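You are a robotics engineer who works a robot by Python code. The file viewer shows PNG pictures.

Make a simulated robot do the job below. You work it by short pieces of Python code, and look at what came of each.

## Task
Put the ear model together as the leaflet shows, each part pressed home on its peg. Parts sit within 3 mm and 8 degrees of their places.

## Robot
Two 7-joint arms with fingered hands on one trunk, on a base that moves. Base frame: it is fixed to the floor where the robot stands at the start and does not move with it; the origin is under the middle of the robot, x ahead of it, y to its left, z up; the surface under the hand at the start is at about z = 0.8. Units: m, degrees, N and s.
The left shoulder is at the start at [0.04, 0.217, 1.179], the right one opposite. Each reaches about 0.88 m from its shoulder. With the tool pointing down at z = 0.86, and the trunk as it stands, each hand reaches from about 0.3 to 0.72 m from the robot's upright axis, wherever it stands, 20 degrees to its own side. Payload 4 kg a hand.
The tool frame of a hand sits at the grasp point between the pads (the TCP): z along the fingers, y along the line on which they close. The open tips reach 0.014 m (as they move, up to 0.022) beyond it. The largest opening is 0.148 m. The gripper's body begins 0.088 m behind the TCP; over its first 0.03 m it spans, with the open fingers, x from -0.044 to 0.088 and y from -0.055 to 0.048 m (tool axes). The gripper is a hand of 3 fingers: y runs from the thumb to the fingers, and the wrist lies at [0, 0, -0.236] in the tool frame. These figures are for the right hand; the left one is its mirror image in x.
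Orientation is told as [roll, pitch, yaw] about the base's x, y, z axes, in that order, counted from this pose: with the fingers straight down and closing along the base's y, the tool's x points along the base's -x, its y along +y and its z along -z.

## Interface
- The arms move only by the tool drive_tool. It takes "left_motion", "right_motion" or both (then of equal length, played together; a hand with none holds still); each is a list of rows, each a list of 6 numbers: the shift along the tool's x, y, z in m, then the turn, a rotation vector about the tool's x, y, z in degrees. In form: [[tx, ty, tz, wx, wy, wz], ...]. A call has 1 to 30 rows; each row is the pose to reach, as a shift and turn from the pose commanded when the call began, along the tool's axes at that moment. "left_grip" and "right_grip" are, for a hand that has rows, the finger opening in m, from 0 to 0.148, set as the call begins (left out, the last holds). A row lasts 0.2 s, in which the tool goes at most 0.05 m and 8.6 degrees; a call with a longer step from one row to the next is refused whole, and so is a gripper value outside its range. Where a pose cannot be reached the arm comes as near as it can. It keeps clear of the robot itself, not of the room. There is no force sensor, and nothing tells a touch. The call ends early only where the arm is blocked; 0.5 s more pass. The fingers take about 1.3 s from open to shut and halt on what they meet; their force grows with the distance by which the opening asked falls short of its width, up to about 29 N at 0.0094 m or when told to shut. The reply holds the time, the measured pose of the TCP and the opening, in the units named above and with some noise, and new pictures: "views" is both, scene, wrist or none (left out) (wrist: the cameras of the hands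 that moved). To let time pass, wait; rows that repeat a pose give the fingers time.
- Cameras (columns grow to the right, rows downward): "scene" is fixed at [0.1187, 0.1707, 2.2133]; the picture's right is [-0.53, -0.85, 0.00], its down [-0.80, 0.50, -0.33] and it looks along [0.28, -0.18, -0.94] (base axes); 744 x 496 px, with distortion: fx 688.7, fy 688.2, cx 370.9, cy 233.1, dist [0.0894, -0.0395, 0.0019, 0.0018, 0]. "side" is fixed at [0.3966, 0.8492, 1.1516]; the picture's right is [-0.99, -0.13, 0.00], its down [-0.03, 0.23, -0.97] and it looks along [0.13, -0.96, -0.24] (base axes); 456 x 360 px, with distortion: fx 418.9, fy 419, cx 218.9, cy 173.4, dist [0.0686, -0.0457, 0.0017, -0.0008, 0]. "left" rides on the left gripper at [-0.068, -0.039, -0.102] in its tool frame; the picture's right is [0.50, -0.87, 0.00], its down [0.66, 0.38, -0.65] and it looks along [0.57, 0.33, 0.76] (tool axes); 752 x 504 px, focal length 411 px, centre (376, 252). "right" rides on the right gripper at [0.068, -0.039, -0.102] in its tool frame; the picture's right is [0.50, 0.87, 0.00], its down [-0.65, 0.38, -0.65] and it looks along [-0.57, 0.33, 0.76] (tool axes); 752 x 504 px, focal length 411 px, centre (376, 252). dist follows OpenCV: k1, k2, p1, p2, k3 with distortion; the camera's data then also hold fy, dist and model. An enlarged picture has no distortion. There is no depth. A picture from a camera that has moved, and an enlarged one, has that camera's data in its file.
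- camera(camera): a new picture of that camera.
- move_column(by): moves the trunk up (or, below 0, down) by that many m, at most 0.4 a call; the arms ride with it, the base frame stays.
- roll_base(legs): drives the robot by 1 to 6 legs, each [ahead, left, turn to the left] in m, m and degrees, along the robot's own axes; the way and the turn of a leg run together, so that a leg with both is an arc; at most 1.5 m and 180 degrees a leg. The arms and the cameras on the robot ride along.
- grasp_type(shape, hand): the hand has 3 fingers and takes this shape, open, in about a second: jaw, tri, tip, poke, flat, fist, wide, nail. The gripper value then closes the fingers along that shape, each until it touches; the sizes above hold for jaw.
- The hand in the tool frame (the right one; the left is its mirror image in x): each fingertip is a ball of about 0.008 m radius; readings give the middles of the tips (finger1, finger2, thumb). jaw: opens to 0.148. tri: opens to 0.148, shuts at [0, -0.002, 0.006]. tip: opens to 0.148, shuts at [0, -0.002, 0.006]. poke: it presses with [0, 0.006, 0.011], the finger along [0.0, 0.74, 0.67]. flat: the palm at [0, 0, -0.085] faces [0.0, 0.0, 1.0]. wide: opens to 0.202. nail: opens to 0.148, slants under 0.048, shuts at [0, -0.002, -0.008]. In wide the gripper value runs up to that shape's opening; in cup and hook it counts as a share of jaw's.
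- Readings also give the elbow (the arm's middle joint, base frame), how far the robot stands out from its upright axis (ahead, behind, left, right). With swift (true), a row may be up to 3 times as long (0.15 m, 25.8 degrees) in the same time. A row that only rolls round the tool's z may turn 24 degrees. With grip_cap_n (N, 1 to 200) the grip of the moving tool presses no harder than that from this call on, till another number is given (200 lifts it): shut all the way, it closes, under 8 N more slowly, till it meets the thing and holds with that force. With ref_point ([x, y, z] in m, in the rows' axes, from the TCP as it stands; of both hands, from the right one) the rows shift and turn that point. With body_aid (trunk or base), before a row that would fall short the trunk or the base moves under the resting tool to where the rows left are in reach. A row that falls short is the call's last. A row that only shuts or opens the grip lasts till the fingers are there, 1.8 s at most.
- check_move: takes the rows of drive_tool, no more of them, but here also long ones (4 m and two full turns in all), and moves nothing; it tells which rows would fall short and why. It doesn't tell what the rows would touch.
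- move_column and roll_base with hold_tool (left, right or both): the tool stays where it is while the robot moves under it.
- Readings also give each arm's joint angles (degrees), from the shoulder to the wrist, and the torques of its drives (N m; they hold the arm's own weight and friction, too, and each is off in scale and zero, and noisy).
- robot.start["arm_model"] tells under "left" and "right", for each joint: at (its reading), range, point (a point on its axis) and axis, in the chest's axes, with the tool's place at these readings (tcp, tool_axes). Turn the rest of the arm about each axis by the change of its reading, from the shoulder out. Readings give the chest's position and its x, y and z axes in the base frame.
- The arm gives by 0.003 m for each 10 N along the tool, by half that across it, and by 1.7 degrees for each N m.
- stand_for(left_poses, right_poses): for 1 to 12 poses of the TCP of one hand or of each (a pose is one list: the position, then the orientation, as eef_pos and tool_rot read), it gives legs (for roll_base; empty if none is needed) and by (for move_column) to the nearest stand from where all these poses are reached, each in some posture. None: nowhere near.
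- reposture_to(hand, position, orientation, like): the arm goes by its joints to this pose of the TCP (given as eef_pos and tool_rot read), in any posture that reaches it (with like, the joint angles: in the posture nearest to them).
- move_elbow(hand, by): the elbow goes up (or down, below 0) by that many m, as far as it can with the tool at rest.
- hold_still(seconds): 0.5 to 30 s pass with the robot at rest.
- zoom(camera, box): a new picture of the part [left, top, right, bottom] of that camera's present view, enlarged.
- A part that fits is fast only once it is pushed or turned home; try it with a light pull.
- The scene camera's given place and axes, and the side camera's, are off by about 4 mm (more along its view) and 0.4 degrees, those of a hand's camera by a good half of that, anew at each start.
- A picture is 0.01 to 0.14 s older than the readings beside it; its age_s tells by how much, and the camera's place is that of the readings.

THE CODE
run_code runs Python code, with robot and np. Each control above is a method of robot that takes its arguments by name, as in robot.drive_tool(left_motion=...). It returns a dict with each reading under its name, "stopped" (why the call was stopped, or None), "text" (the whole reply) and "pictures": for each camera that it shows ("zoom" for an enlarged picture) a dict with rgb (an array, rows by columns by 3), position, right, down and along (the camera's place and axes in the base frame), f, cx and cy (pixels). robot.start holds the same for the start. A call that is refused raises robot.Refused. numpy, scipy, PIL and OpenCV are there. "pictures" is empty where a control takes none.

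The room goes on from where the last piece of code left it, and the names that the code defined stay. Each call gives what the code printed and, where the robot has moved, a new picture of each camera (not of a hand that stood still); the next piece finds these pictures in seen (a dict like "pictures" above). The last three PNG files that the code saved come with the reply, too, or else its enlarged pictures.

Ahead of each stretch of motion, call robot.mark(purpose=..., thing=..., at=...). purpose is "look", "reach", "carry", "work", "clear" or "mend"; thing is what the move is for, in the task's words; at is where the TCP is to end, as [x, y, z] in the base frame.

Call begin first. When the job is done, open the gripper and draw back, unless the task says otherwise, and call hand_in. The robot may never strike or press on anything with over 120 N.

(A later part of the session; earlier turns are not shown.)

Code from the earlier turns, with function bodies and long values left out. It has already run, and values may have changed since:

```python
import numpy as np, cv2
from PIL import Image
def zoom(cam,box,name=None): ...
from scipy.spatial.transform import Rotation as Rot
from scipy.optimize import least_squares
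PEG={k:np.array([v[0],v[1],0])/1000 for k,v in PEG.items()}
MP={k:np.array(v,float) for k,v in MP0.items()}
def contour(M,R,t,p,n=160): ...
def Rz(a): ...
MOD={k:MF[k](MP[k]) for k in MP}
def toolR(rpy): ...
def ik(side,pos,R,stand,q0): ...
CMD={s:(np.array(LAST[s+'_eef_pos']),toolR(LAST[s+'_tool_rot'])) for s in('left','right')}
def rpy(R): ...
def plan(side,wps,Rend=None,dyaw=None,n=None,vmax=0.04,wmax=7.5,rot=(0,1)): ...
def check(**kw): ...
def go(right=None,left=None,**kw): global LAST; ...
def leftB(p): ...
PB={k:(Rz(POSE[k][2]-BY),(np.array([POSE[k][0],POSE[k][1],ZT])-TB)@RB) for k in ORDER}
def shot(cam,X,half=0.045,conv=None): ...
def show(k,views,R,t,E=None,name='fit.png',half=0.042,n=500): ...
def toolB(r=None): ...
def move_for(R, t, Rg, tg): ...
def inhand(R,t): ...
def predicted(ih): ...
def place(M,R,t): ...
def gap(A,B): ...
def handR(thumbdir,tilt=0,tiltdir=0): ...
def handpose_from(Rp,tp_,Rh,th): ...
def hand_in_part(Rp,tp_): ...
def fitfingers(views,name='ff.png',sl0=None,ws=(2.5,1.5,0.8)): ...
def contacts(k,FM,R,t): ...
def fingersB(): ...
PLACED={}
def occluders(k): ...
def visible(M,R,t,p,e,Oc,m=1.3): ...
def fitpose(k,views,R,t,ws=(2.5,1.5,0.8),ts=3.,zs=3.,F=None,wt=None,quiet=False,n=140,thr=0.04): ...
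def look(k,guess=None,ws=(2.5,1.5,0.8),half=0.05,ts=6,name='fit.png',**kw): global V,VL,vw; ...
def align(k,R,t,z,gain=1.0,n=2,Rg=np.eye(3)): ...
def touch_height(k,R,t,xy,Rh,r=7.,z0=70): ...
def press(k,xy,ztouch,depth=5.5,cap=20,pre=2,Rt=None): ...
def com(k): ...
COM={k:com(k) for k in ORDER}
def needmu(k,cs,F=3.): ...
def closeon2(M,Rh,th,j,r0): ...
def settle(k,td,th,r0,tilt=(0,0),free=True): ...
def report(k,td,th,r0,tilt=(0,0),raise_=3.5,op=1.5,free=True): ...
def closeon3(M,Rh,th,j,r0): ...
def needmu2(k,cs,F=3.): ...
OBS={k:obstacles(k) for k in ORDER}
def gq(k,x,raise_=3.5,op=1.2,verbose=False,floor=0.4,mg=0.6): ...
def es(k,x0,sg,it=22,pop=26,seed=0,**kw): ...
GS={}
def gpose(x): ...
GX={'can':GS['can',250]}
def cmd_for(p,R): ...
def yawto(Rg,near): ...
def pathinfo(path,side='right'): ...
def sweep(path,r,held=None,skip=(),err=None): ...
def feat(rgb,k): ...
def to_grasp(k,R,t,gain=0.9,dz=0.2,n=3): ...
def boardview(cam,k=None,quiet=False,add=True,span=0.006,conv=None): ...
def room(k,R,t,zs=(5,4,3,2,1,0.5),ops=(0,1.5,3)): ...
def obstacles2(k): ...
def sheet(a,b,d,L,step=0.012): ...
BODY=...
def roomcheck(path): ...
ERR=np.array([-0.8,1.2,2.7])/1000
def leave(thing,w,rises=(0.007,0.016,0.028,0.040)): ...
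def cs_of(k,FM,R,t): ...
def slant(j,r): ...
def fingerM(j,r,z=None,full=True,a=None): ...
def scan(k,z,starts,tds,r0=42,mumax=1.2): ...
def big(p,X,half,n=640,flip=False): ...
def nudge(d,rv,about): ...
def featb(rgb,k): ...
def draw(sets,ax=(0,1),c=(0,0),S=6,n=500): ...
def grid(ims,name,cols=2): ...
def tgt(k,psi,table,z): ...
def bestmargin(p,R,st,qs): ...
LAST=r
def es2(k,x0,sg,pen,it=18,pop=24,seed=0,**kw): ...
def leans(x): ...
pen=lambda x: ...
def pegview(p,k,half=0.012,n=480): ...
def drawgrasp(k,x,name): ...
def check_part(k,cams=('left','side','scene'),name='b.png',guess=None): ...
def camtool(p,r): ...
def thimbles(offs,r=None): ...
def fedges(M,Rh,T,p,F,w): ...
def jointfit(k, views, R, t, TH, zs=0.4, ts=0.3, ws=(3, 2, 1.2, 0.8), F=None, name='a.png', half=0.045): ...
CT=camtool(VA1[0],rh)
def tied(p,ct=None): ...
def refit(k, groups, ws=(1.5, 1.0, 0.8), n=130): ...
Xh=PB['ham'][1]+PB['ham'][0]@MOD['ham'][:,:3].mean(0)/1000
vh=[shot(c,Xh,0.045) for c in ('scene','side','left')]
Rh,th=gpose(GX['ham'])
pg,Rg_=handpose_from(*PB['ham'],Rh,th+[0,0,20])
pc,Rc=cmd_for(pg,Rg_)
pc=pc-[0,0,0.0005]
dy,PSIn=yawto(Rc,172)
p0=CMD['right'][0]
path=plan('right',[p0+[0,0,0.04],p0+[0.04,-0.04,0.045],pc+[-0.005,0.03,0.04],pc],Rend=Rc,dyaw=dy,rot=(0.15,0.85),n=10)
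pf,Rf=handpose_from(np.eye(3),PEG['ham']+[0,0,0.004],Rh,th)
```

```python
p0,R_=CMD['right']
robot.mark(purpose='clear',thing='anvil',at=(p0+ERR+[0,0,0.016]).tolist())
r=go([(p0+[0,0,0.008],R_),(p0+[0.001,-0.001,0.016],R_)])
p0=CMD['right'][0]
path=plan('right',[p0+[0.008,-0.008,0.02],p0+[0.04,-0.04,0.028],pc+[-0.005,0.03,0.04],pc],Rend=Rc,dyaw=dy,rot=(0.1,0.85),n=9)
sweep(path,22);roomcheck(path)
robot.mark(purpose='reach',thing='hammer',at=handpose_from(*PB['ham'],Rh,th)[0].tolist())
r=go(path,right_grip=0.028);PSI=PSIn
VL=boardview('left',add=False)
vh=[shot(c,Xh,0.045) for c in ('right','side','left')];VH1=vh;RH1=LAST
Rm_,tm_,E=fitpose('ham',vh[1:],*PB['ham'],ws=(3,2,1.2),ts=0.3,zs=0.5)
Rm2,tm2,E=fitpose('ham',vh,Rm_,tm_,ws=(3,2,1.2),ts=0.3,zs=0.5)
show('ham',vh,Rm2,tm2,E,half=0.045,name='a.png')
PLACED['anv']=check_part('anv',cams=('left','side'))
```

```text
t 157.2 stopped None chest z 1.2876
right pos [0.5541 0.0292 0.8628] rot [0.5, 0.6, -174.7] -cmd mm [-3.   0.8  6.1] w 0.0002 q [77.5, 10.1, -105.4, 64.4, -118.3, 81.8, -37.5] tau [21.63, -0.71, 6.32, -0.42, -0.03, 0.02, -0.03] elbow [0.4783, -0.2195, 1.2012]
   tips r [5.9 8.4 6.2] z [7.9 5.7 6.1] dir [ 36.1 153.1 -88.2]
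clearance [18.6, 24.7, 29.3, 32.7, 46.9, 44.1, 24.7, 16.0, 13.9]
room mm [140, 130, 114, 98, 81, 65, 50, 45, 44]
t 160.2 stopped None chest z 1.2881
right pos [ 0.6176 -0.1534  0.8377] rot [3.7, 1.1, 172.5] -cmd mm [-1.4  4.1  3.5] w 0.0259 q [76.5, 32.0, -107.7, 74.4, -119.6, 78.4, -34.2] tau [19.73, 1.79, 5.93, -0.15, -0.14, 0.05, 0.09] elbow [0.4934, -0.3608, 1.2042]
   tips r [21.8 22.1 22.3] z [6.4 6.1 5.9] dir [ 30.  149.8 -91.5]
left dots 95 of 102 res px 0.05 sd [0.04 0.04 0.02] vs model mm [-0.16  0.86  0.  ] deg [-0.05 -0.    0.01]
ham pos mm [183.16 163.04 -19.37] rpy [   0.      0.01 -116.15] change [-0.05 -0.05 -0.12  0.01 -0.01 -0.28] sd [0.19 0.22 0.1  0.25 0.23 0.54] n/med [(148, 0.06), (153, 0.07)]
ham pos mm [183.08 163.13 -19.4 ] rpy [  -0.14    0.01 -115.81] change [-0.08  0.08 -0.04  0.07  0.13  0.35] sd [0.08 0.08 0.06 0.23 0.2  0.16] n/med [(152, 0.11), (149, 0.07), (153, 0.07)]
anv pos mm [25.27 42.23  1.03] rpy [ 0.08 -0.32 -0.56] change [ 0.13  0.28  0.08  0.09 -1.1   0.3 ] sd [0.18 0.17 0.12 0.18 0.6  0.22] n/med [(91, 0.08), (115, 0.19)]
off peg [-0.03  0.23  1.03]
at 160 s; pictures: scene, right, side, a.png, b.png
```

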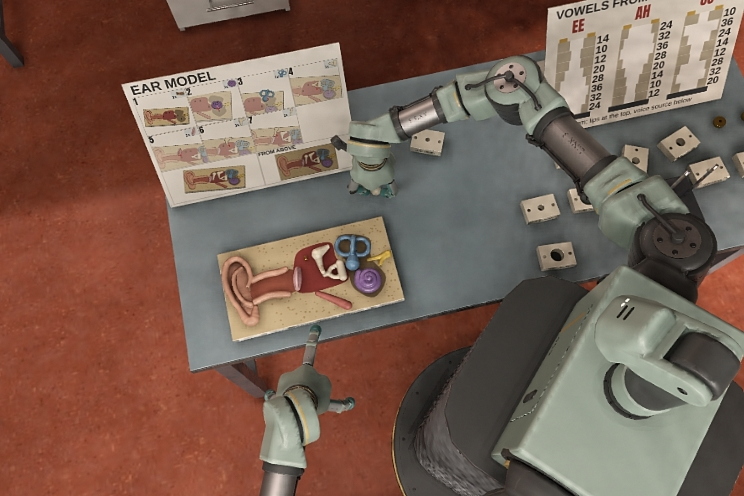

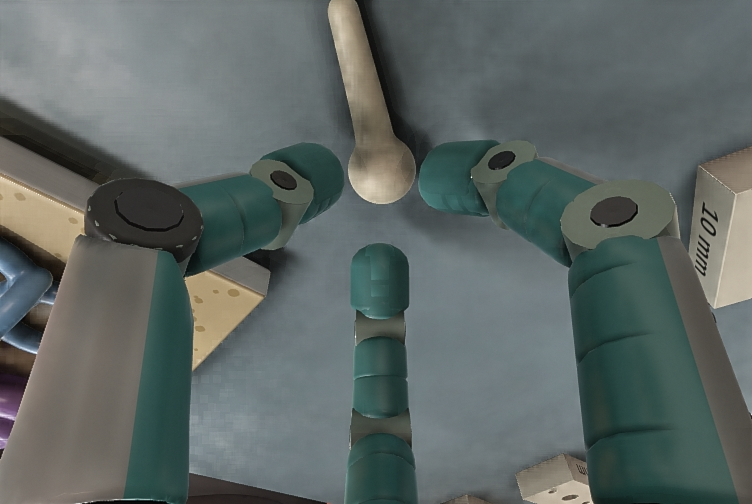

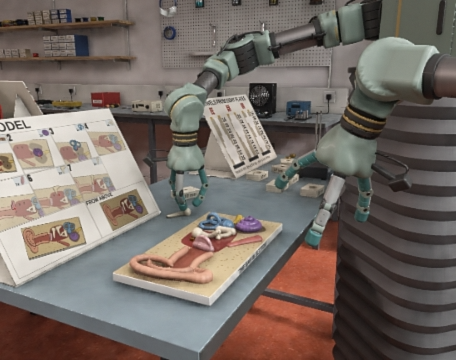

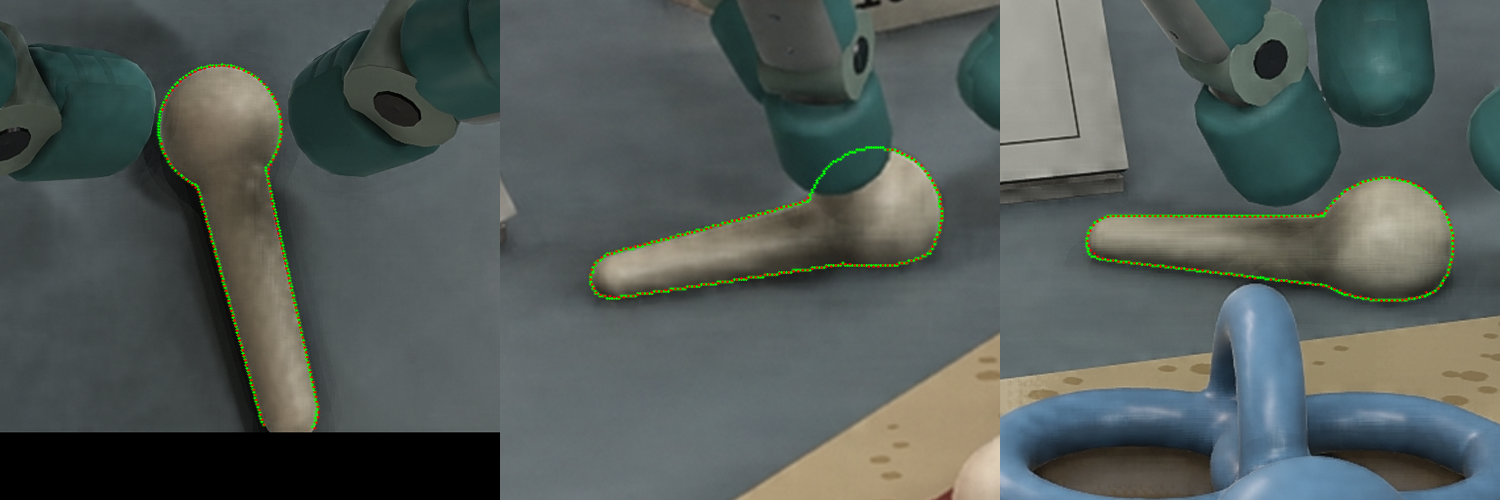

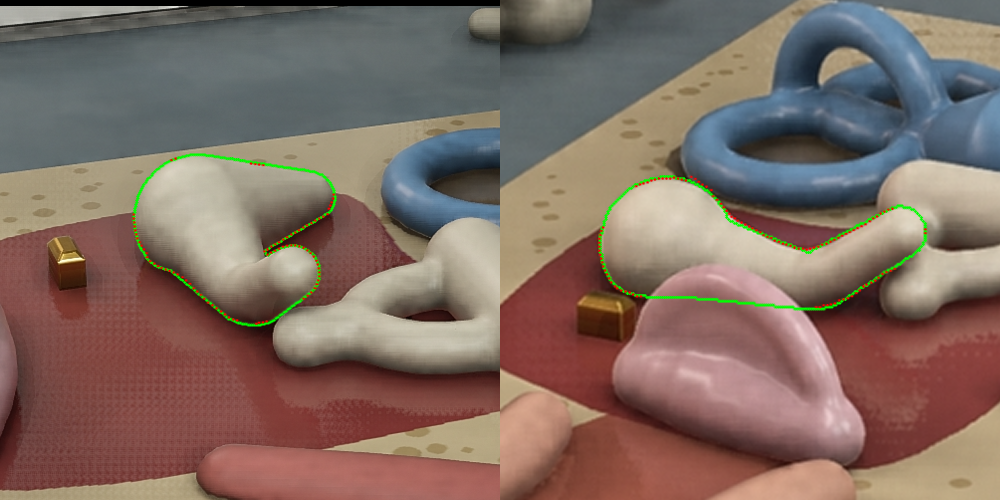

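```python
TM_=np.array([0.18312,0.16308,-0.01938]);RM_=Rz(-115.9)
Xh2=TM_+RM_@[0,-0.012,0.012]
vh=[tied(shot('right',Xh2,0.055)),shot('side',Xh2,0.055),shot('left',Xh2,0.055)]
FM=fitfingers(vh)
print(camtool(VH1[0],LAST)[0]*1000,CT[0]*1000)
```

```text
finger 0 r 21.8 offset out,tan,up [-1.13 -1.07  0.64] slant 47.5 model 48.9 lowest z 2.28 [41, 31, 56]
finger 1 r 22.1 offset out,tan,up [-0.11  0.07 -0.15] slant 45.2 model 44.7 lowest z 1.12 [57, 85, 56]
finger 2 r 22.3 offset out,tan,up [-2.09 -0.12 -0.49] slant 29.6 model 30.9 lowest z 0.24 [31, 44, 55]
[  63.3554  -37.5457 -101.0468] [  63.8543  -38.4317 -102.199 ]
at 160 s; pictures: ff.png
```

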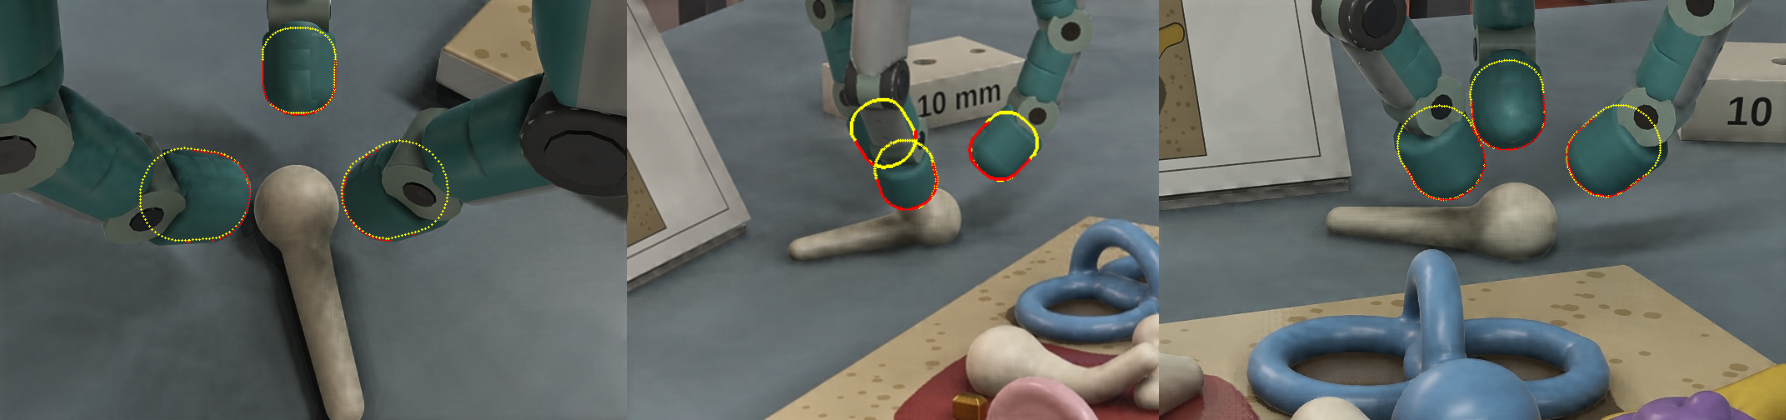

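```python
offs=[[-1.13,-1.07,0.64,47.5],[-0.11,0.07,-0.15,45.2],[-2.09,-0.12,-0.49,29.6]]
Mh=place(MOD['ham'][:1],RM_,TM_*1000);ab=toolB()[0]
def resid(x):
    _,F=nudge(x[:3],[x[3],x[4],0],ab);g=np.array([gap(f,Mh)[0] for f in F]);lo=np.array([(f[:,2]-f[:,3]).min() for f in F])-TM_[2]*1000
    return np.r_[g-g.mean(),lo-[1.0,0.9,0.6],x[3:]*0.3]
x=least_squares(resid,[0,0,-19,0,0],diff_step=None,x_scale=1).x;print(x.round(2),resid(x).round(2))
(pc,Rc),F=nudge(x[:3],[x[3],x[4],0],ab);contacts('ham',F,RM_,TM_)
path=plan('right',[CMD['right'][0]+(pc-CMD['right'][0])*[1,1,0.4],pc],Rend=Rc,n=3)
r=go(path)
VL=boardview('left',add=False,quiet=True)
vh=[tied(shot('right',Xh2,0.055)),shot('side',Xh2,0.055),shot('left',Xh2,0.055)]
Rm_,tm_,FM=jointfit('ham',vh,RM_,TM_,thimbles(offs))
print(hand_in_part(Rm_,tm_)[1].round(2),GX['ham'][1:4]);contacts('ham',FM,Rm_,tm_)
```

```text
[  0.55   2.38 -19.75  -1.27   1.05] [-0.    0.    0.    0.21 -0.04 -0.17 -0.38  0.32]
   gap 2.97 up angle 12.8 lowest in part 1.2
   gap 2.97 up angle 13.5 lowest in part 0.9
   gap 2.89 up angle 26.7 lowest in part 0.4
t 161.3 stopped None chest z 1.2881
right pos [ 0.6192 -0.1561  0.8182] rot [2.3, -0.1, 172.7] -cmd mm [-1.9  2.7  3.7] w 0.0259 q [73.8, 31.9, -106.4, 70.8, -117.8, 75.7, -36.8] tau [20.05, 3.37, 6.08, -0.32, -0.11, -0.13, 0.0] elbow [0.49, -0.3605, 1.1899]
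   tips r [21.8 22.1 22.3] z [6.4 6.1 5.9] dir [ 30.  149.8 -91.5]
part change [ 0.03  0.07 -0.04  0.09  0.13  0.1 ] hand shift [-0.62  0.86  0.24] [(158, 0.11), (114, 0.08), (92, 0.06), (31, 0.09), (86, 0.14), (44, 0.11), (25, 0.05), (54, 0.06), (41, 0.11)]
[-0.62 -1.29 15.99] [ 0.4   0.45 14.8 ]
   gap 4.07 up angle 14.9 lowest in part 1.6
   gap 3.06 up angle 14.4 lowest in part 1.5
   gap 2.11 up angle 28.1 lowest in part 1.0
at 161 s; pictures: scene, right, side, a.png
```

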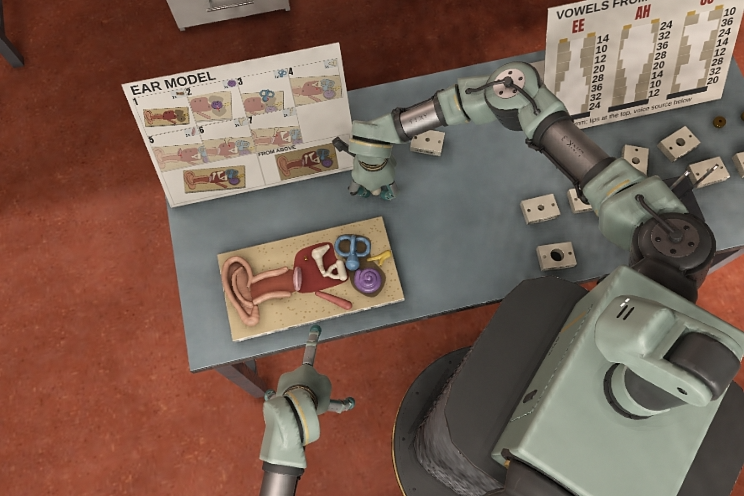

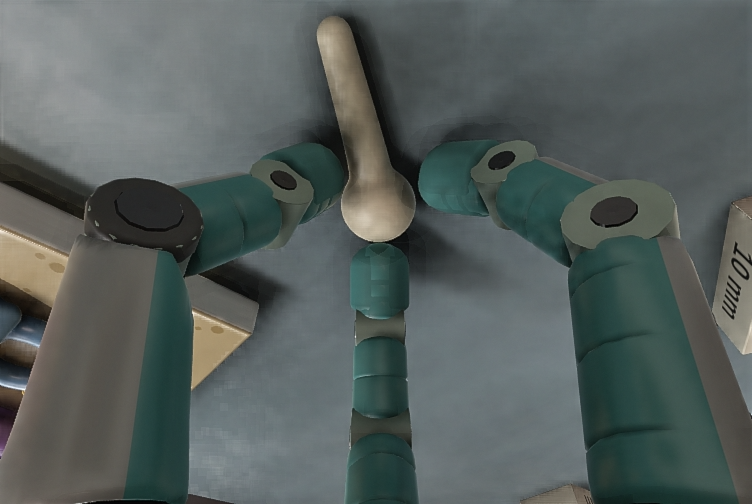

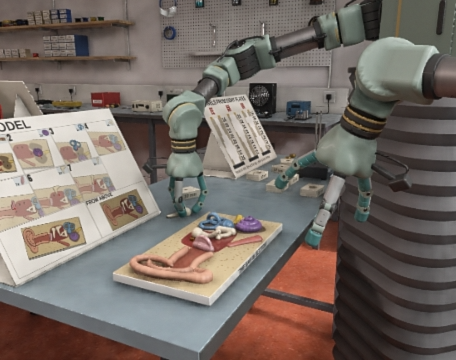

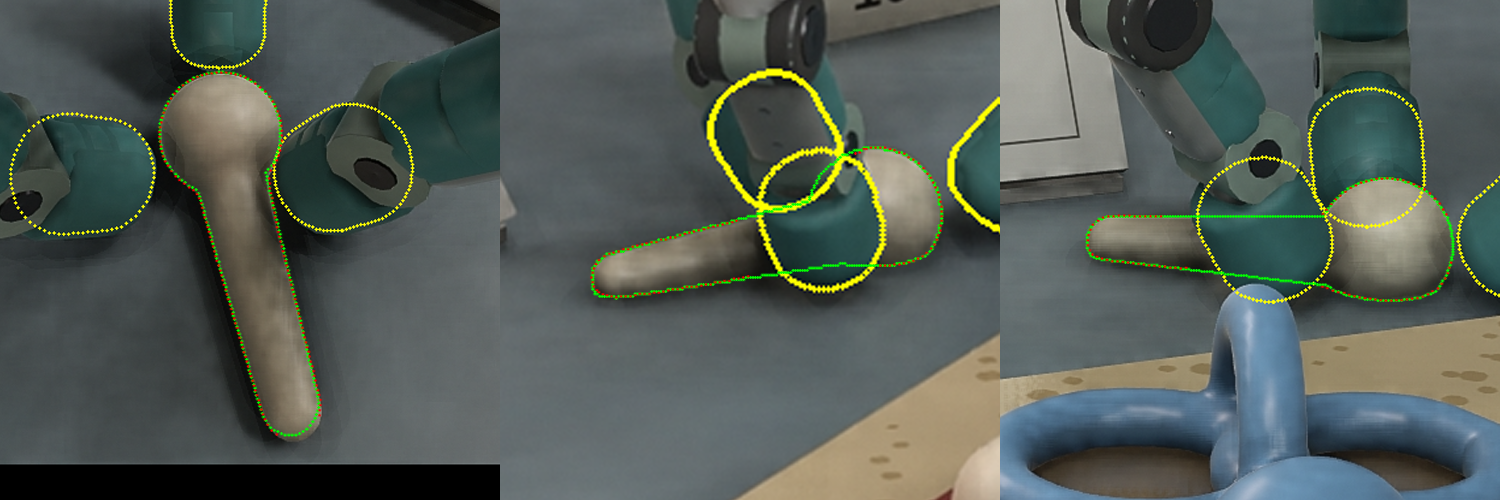

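```python
Mh=place(MOD['ham'][:1],Rm_,tm_*1000);ab=toolB()[0];print([round(gap(f,Mh)[0],2) for f in FM])
def resid(x):
    _,F=nudge(x[:3],[0,0,0],ab);g=np.array([gap(f,Mh)[0] for f in F]);lo=np.array([(f[:,2]-f[:,3]).min() for f in F])-tm_[2]*1000
    return np.r_[g-g.mean(),lo.min()-0.2]
x=least_squares(resid,[0.1,0.1,-0.5]).x;print(x.round(2))
(pc,Rc),F=nudge(x*[.85,.85,.85],[0,0,0],ab);contacts('ham',F,Rm_,tm_)
r=go([(pc,Rc)])
r=go([CMD['right']],right_grip=0.0,grip_cap_n=3)
vh=[tied(shot('right',Xh2,0.055)),shot('side',Xh2,0.055),shot('left',Xh2,0.055)]
FM=fitfingers(vh)
Rm_,tm_,E=fitpose('ham',vh[1:],RM_,TM_,ws=(3,2,1.2),ts=3,zs=1);show('ham',vh,Rm_,tm_,[np.zeros((0,2))]+E,half=0.045,name='a.png')
print(hand_in_part(Rm_,tm_)[1].round(2),GX['ham'][1:4]);contacts('ham',FM,Rm_,tm_);print(needmu2('ham',cs_of('ham',FM,Rm_,tm_)))
IH=inhand(Rm_,tm_)
```

```text
[np.float64(4.07), np.float64(3.06), np.float64(2.17)]
[-0.81 -0.76 -0.82]
   gap 3.08 up angle 13.8 lowest in part 0.9
   gap 2.92 up angle 12.8 lowest in part 0.8
   gap 2.68 up angle 24.6 lowest in part 0.3
t 161.6 stopped None chest z 1.2881
right pos [ 0.6193 -0.1564  0.818 ] rot [2.3, -0.1, 172.7] -cmd mm [-1.4  1.6  4.2] w 0.0259 q [73.8, 31.9, -106.4, 70.8, -117.8, 75.6, -36.8] tau [19.76, 2.29, 5.71, -0.45, -0.07, -0.05, 0.04] elbow [0.4938, -0.3598, 1.1864]
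   tips r [21.8 22.1 22.3] z [6.4 6.1 5.9] dir [ 30.  149.8 -91.5]
t 162.7 stopped None chest z 1.2881
right pos [ 0.6194 -0.156   0.8171] rot [2.3, -0.1, 172.7] -cmd mm [-1.3  2.   3.3] w 0.016 q [73.7, 31.8, -106.4, 70.8, -117.8, 75.6, -36.7] tau [20.48, 2.41, 5.55, 0.31, -0.06, -0.13, 0.07] elbow [0.4938, -0.3598, 1.1864]
   tips r [17.1 17.  15. ] z [6.  5.7 5.7] dir [ 32.6 149.2 -89.6]
finger 0 r 17.1 offset out,tan,up [-1.33  0.35  1.28] slant 55.6 model 51.7 lowest z -18.84 [56, 26, 8]
finger 1 r 17.0 offset out,tan,up [-0.63 -0.08  0.58] slant 49.6 model 47.8 lowest z -18.69 [37, 86, 55]
finger 2 r 15.0 offset out,tan,up [-0.45  0.1   0.08] slant 29.3 model 36.0 lowest z -18.72 [45, 86, 52]
ham pos mm [185.16 164.05 -19.23] rpy [   0.17    0.57 -114.45] change [ 2.04  0.97  0.15  0.44 -0.4   1.45] sd [0.36 0.44 0.18 0.85 0.64 0.82] n/med [(102, 0.09), (90, 0.07)]
[ 1.31 -1.93 14.48] [ 0.4   0.45 14.8 ]
   gap -2.46 up angle 17.8 lowest in part 0.2
   gap -2.09 up angle 16.7 lowest in part 0.6
   gap -1.75 up angle 16.7 lowest in part 0.7
  at [-10.9  -1.5   9.9] normal dir -172.0 up 18.0
  at [5.1 9.8 9.9] normal dir 63.0 up 18.0
  at [ 6.5 -9.2  9.3] normal dir -55.0 up 15.0
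0.3333932349168341
at 163 s; pictures: scene, right, side, ff.png, a.png
```

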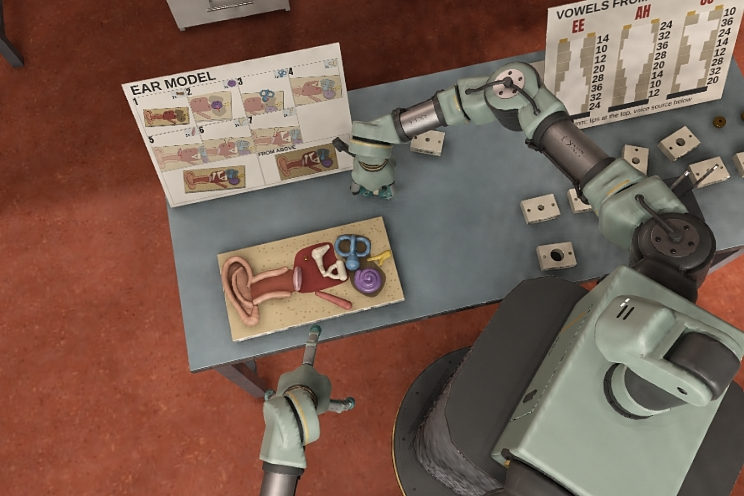

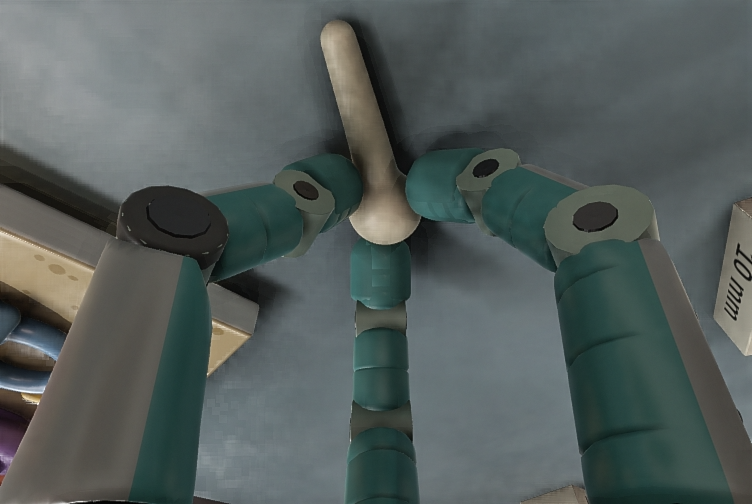

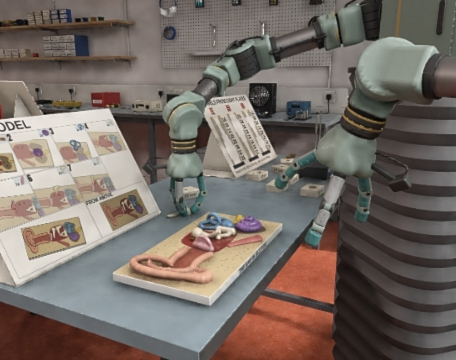

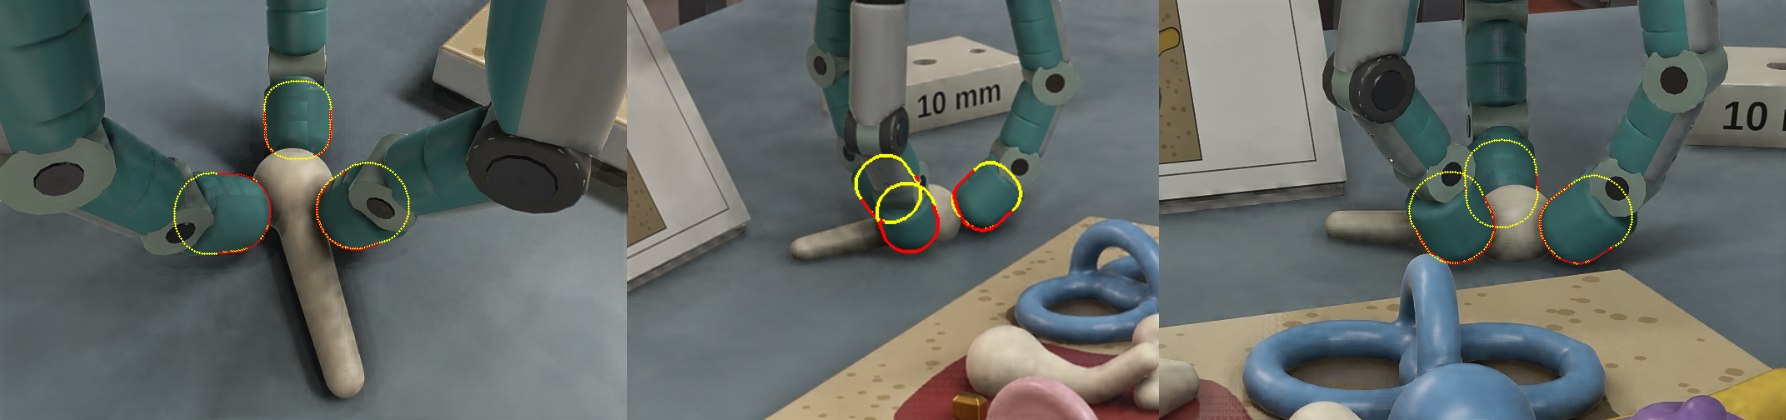

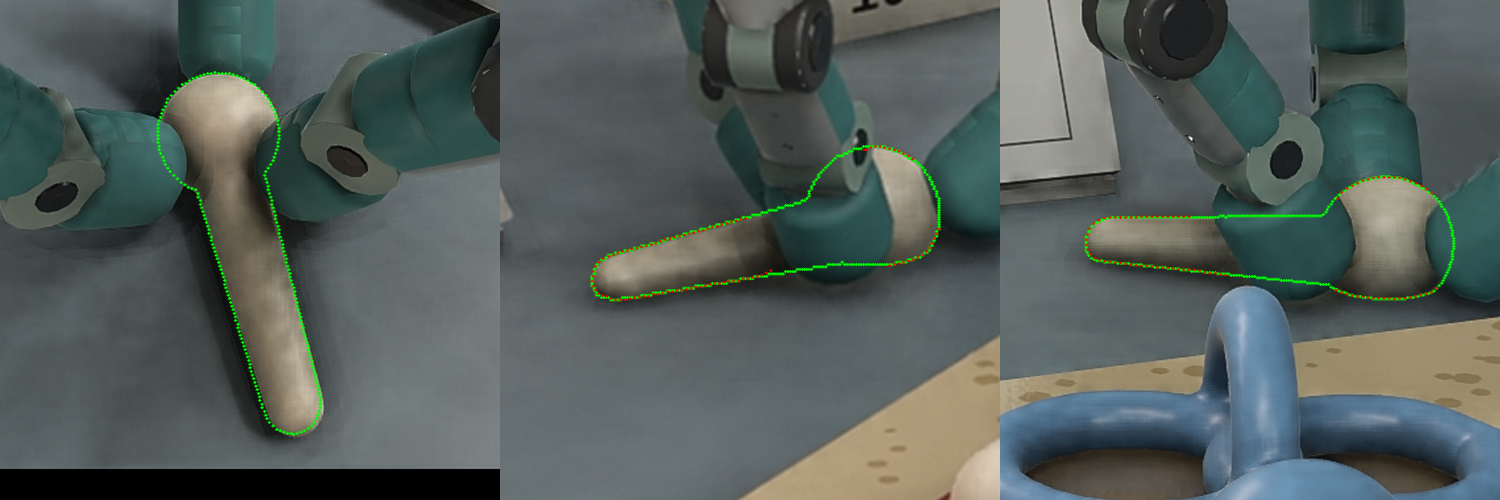

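```python
pf,Rf=handpose_from(np.eye(3),PEG['ham'],*hand_in_part(Rm_,tm_))
robot.mark(purpose='carry',thing='hammer',at=pf.tolist())
box=[190,5,570,260];b0=zoom('right',box)
pc,Rc=CMD['right']
r=go([(pc+[0,0,0.003],Rc),(pc+[-0.0005,0.0005,0.009],Rc)])
b1=zoom('right',box)
R1,t1=predicted(IH);X_=Xh2+[0,0,0.009];vh=[tied(shot('right',X_,0.055)),shot('side',X_,0.055),shot('left',X_,0.055)]
offs2=[[-1.33,0.35,1.28,55.6],[-0.63,-0.08,0.58,49.6],[-0.45,0.1,0.08,29.3]]
R1,t1,FM=jointfit('ham',vh,R1,t1,thimbles(offs2),ts=5,zs=2)
print(((inhand(R1,t1)[1]-IH[1])*1000).round(2),np.degrees(Rot.from_matrix(inhand(R1,t1)[0]@IH[0].T).as_rotvec()).round(1))
grid([b0['rgb'],b1['rgb']],'b.png')
```

```text
t 163.8 stopped None chest z 1.2881
right pos [ 0.6193 -0.1547  0.8276] rot [2.3, -0.1, 172.6] -cmd mm [-0.9  2.8  4.8] w 0.0159 q [74.9, 32.2, -106.5, 72.2, -117.9, 76.6, -36.2] tau [20.67, 3.03, 6.09, 0.29, -0.08, 0.01, 0.06] elbow [0.4956, -0.3597, 1.1973]
   tips r [17.1 17.  15. ] z [6.  5.7 5.7] dir [ 32.6 149.2 -89.6]
part change [-0.12 -0.49 -0.63  1.29 -0.23  0.23] hand shift [ 0.01 -0.78 -0.69] [(131, 0.08), (102, 0.07), (90, 0.06), (25, 0.23), (86, 0.18), (44, 0.15), (6, 0.12), (56, 0.05), (55, 0.04)]
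[ 0.31 -0.07 -0.06] [-0.5  1.2 -0.2]
at 164 s; pictures: scene, right, side, a.png, b.png
```

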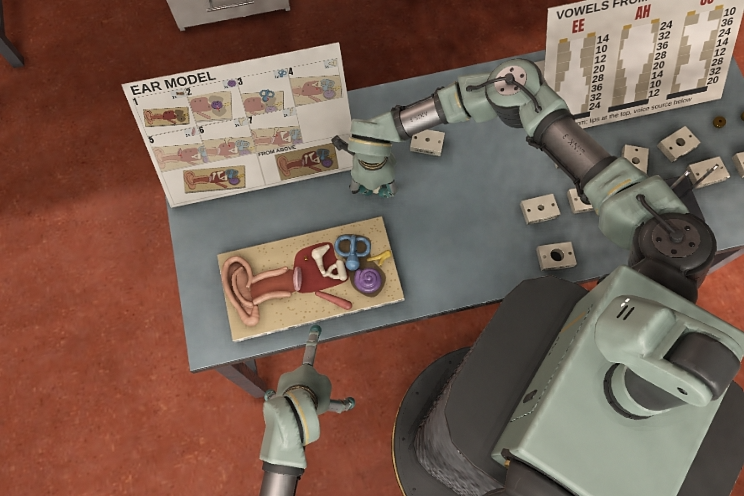

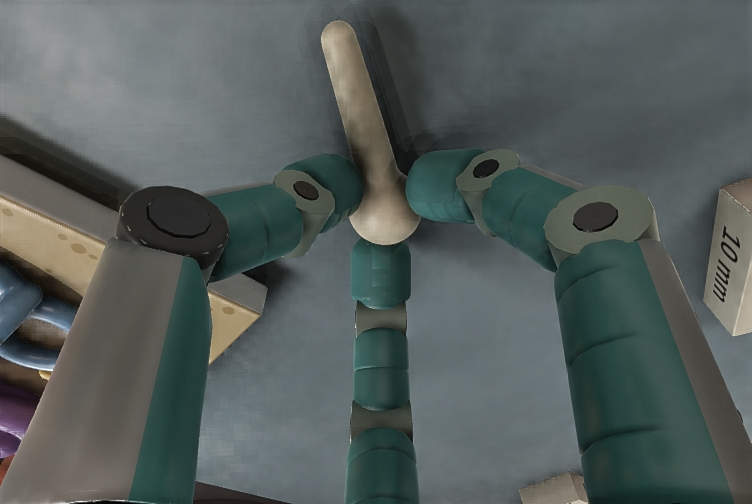

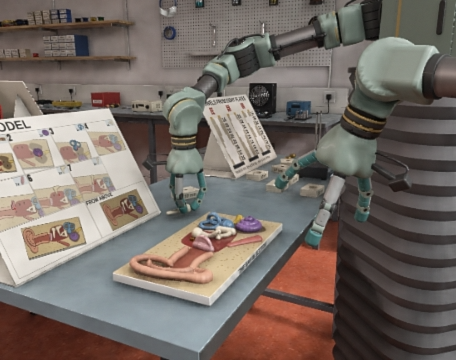

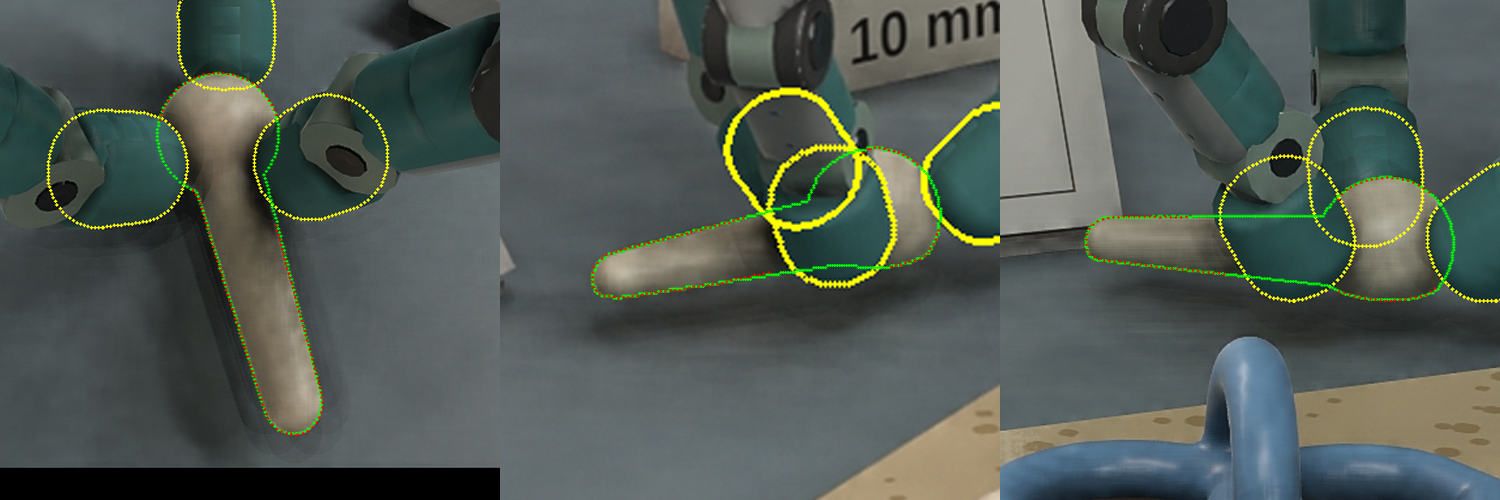

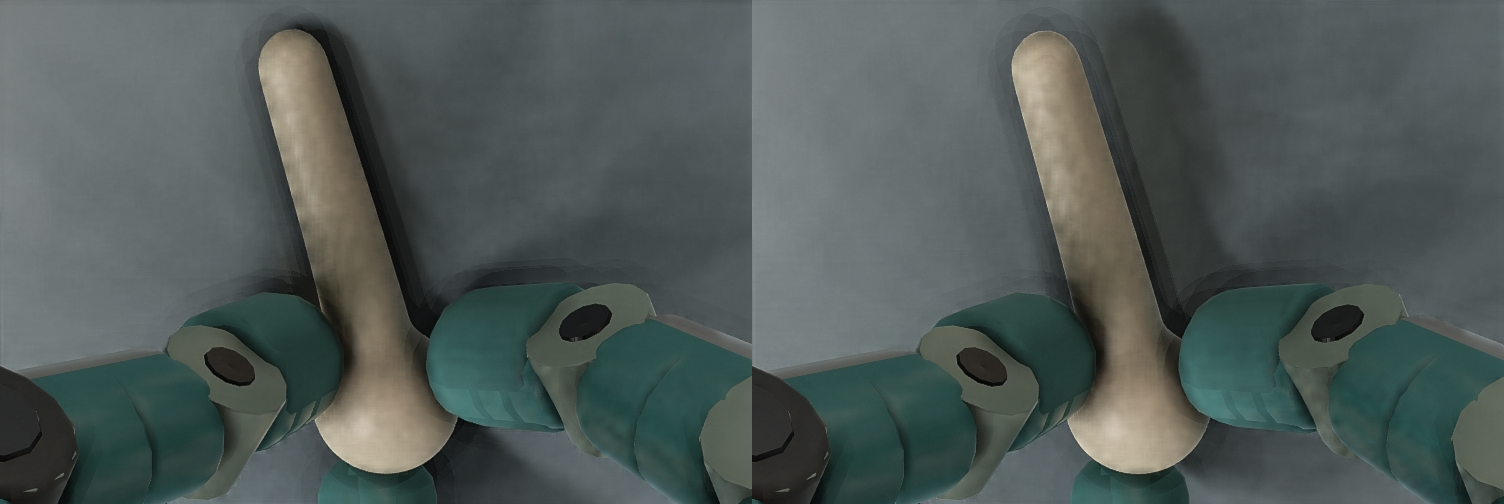

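```python
IH=inhand(R1,t1)
pc,Rc=move_for(R1,t1,np.eye(3),PEG['ham']+[-0.0005,0,0.0155]);pc=pc+[0,0,0.001];dy,PSIn=yawto(Rc,287);print(dy,PSIn,pc,rpy(Rc))
p0=CMD['right'][0]
path=plan('right',[p0+[0,0.003,0.05],p0+[-0.005,0.09,0.05],pc+[0.02,-0.02,0.035],pc+[0.001,0,0.035],pc],Rend=Rc,dyaw=dy,rot=(0.0,0.88),n=21)
print(len(path));pathinfo(path);sweep(path,16.5,held=('ham',IH),skip=('ham',));roomcheck(path);check(right=path)
print(np.round([p for p,_ in path],3))
lt=np.array(LAST['left_eef_pos'])+np.array(LAST['left_fingertips'])@toolR(LAST['left_tool_rot']).T
print('to left fingertips mm',[int(1000*(np.linalg.norm((BODY[:,:3]@R.T+p)[:,None]-lt[None],axis=-1)-BODY[:,3:]).min()) for p,R in path])
```

```text
114.33241867602902 286.709563095984 [0.559  0.0538 0.848 ] [  1.351   -1.6316 -73.2904]
21
max step mm 15.7 deg 7.9
clearance [91.5, 91.3, 88.9, 83.5, 75.2, 65.9, 57.3, 50.1, 44.8, 40.8, 36.7, 28.3, 22.5, 21.6, 21.3, 20.5, 16.3, 12.1, 7.6, 4.9, 4.0]
room mm [37, 37, 36, 36, 43, 53, 64, 75, 87, 100, 113, 126, 130, 134, 139, 145, 150, 152, 150, 148, 147]
every row is in reach
right fingertips at the last pose, as now bent (base frame): [[0.562, 0.073, 0.845], [0.571, 0.044, 0.846], [0.543, 0.052, 0.845]]
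[[ 0.62  -0.157  0.824]
 [ 0.62  -0.156  0.829]
 [ 0.62  -0.153  0.837]
 [ 0.619 -0.145  0.846]
 [ 0.618 -0.133  0.854]
 [ 0.615 -0.118  0.86 ]
 [ 0.613 -0.103  0.864]
 [ 0.61  -0.088  0.868]
 [ 0.606 -0.073  0.87 ]
 [ 0.602 -0.058  0.872]
 [ 0.598 -0.043  0.874]
 [ 0.594 -0.028  0.875]
 [ 0.589 -0.013  0.876]
 [ 0.584  0.002  0.877]
 [ 0.579  0.016  0.876]
 [ 0.572  0.031  0.874]
 [ 0.566  0.043  0.87 ]
 [ 0.561  0.051  0.863]
 [ 0.559  0.053  0.855]
 [ 0.559  0.054  0.85 ]
 [ 0.559  0.054  0.848]]
to left fingertips mm [304, 303, 300, 293, 283, 271, 258, 244, 231, 216, 196, 176, 157, 139, 122, 107, 94, 86, 83, 83, 83]
at 164 s; pictures: scene, side
```

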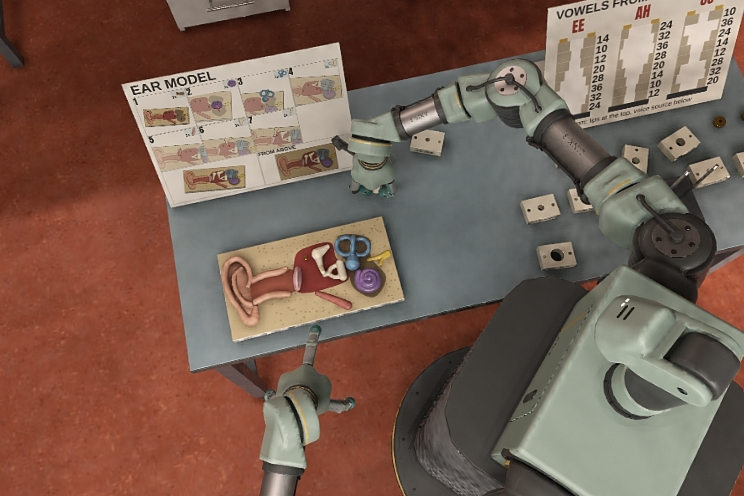

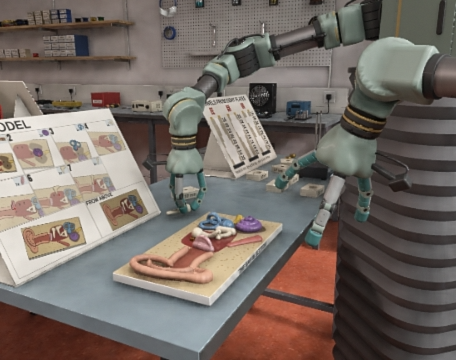

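```python
pc=pc+[0,0,0.0015]
path=plan('right',[p0+[0,0.003,0.05],p0+[-0.005,0.09,0.05],pc+[0.02,-0.02,0.035],pc+[0.001,0,0.035],pc],Rend=Rc,dyaw=dy,rot=(0.0,0.88),n=21)
r=go(path);PSI=PSIn
R2,t2=look('ham',F=featb,ws=(4,2.5,1.5,0.8),half=0.055)
```

```text
t 169.4 stopped None chest z 1.2869
right pos [0.5592 0.0561 0.8526] rot [1.4, -1.9, -73.2] -cmd mm [0.2 2.3 3.1] w 0.0154 q [80.4, 2.7, -115.6, 55.4, -106.7, 75.3, -139.3] tau [22.81, 0.11, 5.19, -1.08, -0.1, -0.03, -0.02] elbow [0.4648, -0.1794, 1.2159]
   tips r [17.1 17.  15. ] z [6.  5.7 5.7] dir [ 32.6 149.2 -89.6]
ham pos mm [-0.81 40.3  15.96] rpy [ 3.41 12.02  0.76] change [-0.15 -1.   -0.33  3.16 12.19  0.55] sd [0.23 0.11 0.09 0.44 2.13 0.25] n/med [(130, 0.06), (91, 0.07), (85, 0.11)]
off peg mm [-0.51  0.3  15.96] in hand [ 1.08  1.07 14.77] turn in hand [-9.6  8.1 -0. ] dots 28
at 169 s; pictures: scene, right, side, fit.png
```

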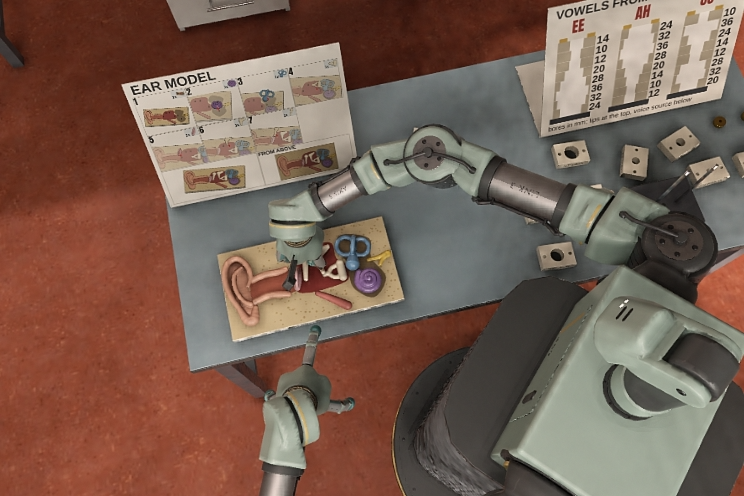

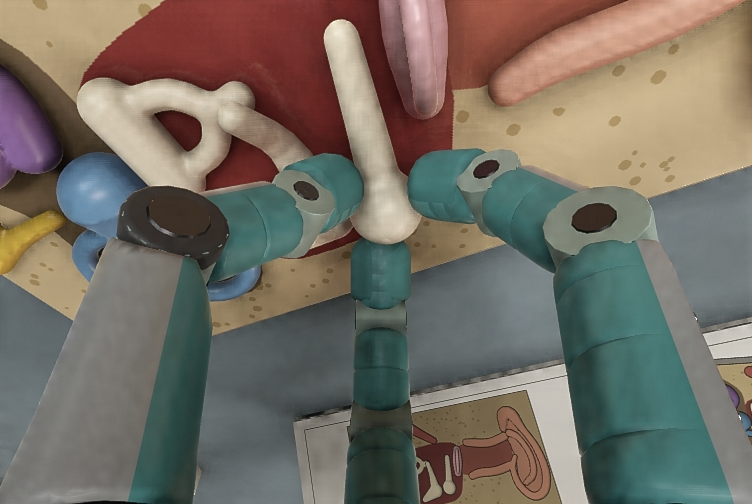

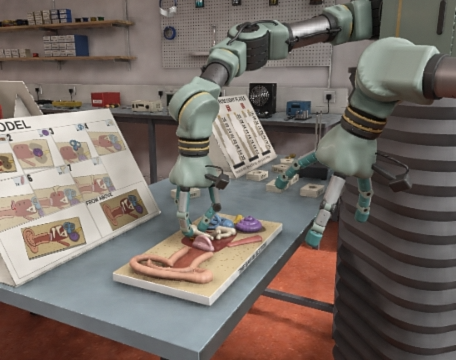

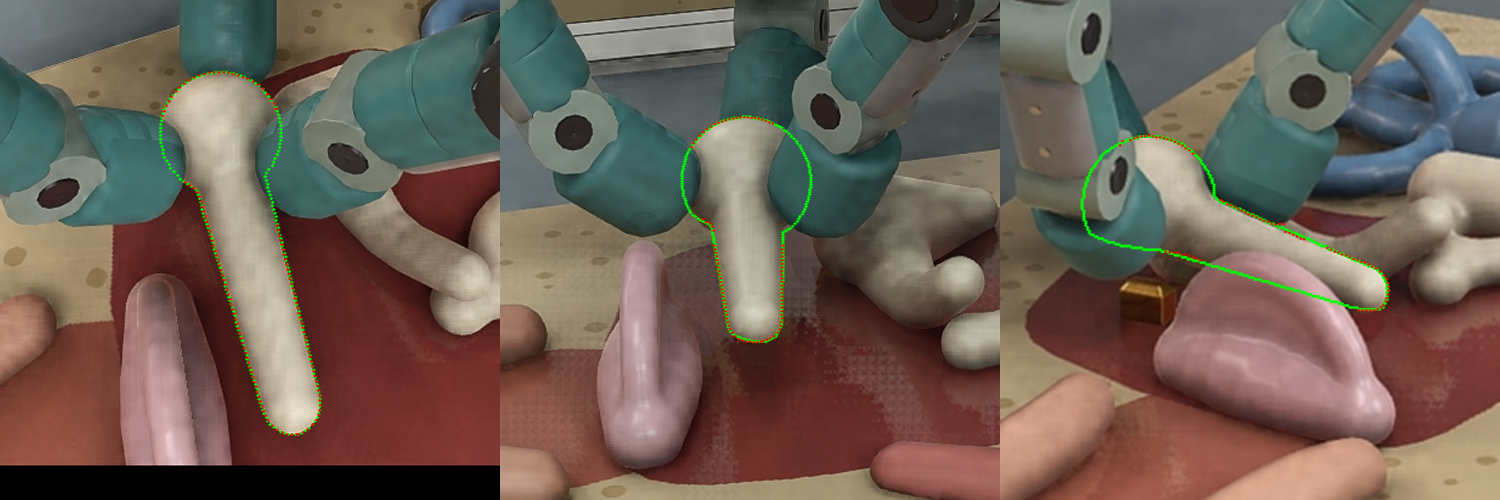

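```python
b2=zoom('right',box)
def hp(rgb):
    g=np.asarray(rgb,np.float32).mean(2);g=np.log(g+5);h=cv2.GaussianBlur(g,(0,0),1.5)-cv2.GaussianBlur(g,(0,0),6);return np.repeat(np.clip(128+h*3500,0,255).astype(np.uint8)[...,None],3,2)
cr=lambda im:cv2.resize(np.asarray(im)[10:490,230:490],None,fx=1.4,fy=1.4,interpolation=cv2.INTER_CUBIC)
grid([cr(hp(b1['rgb'])),cr(hp(b2['rgb'])),cr(b1['rgb']),cr(b2['rgb'])],'a.png',4)
tipX=t2+R2@np.array([-0.009,-0.046,0.003])
zl=leftB(shot('left',tipX,0.02));zs_=shot('side',t2+R2@np.array([-0.004,-0.02,0.003]),0.03)
R2f=R2@Rot.from_rotvec(-np.radians(12)*np.array([0.18,0.98,0])).as_matrix();t2f=t2+(R2-R2f)@np.array([0,0,0.0055])
ims=[]
for Rr,tt in((R2,t2),(R2f,t2f)):
    for p in (zl,zs_):
        im=np.asarray(p['rgb']).copy()
        for q in contour(MOD['ham'],Rr,tt,p,120)[0]: cv2.circle(im,tuple(q.round().astype(int)),1,(0,255,0),-1)
        ims.append(cv2.resize(im[::-1,::-1] if p['down'][2]>0 else im,None,fx=480/im.shape[0],fy=480/im.shape[0],interpolation=cv2.INTER_CUBIC))
grid(ims,'b.png',2)
```

```text
at 169 s; pictures: a.png, b.png
```

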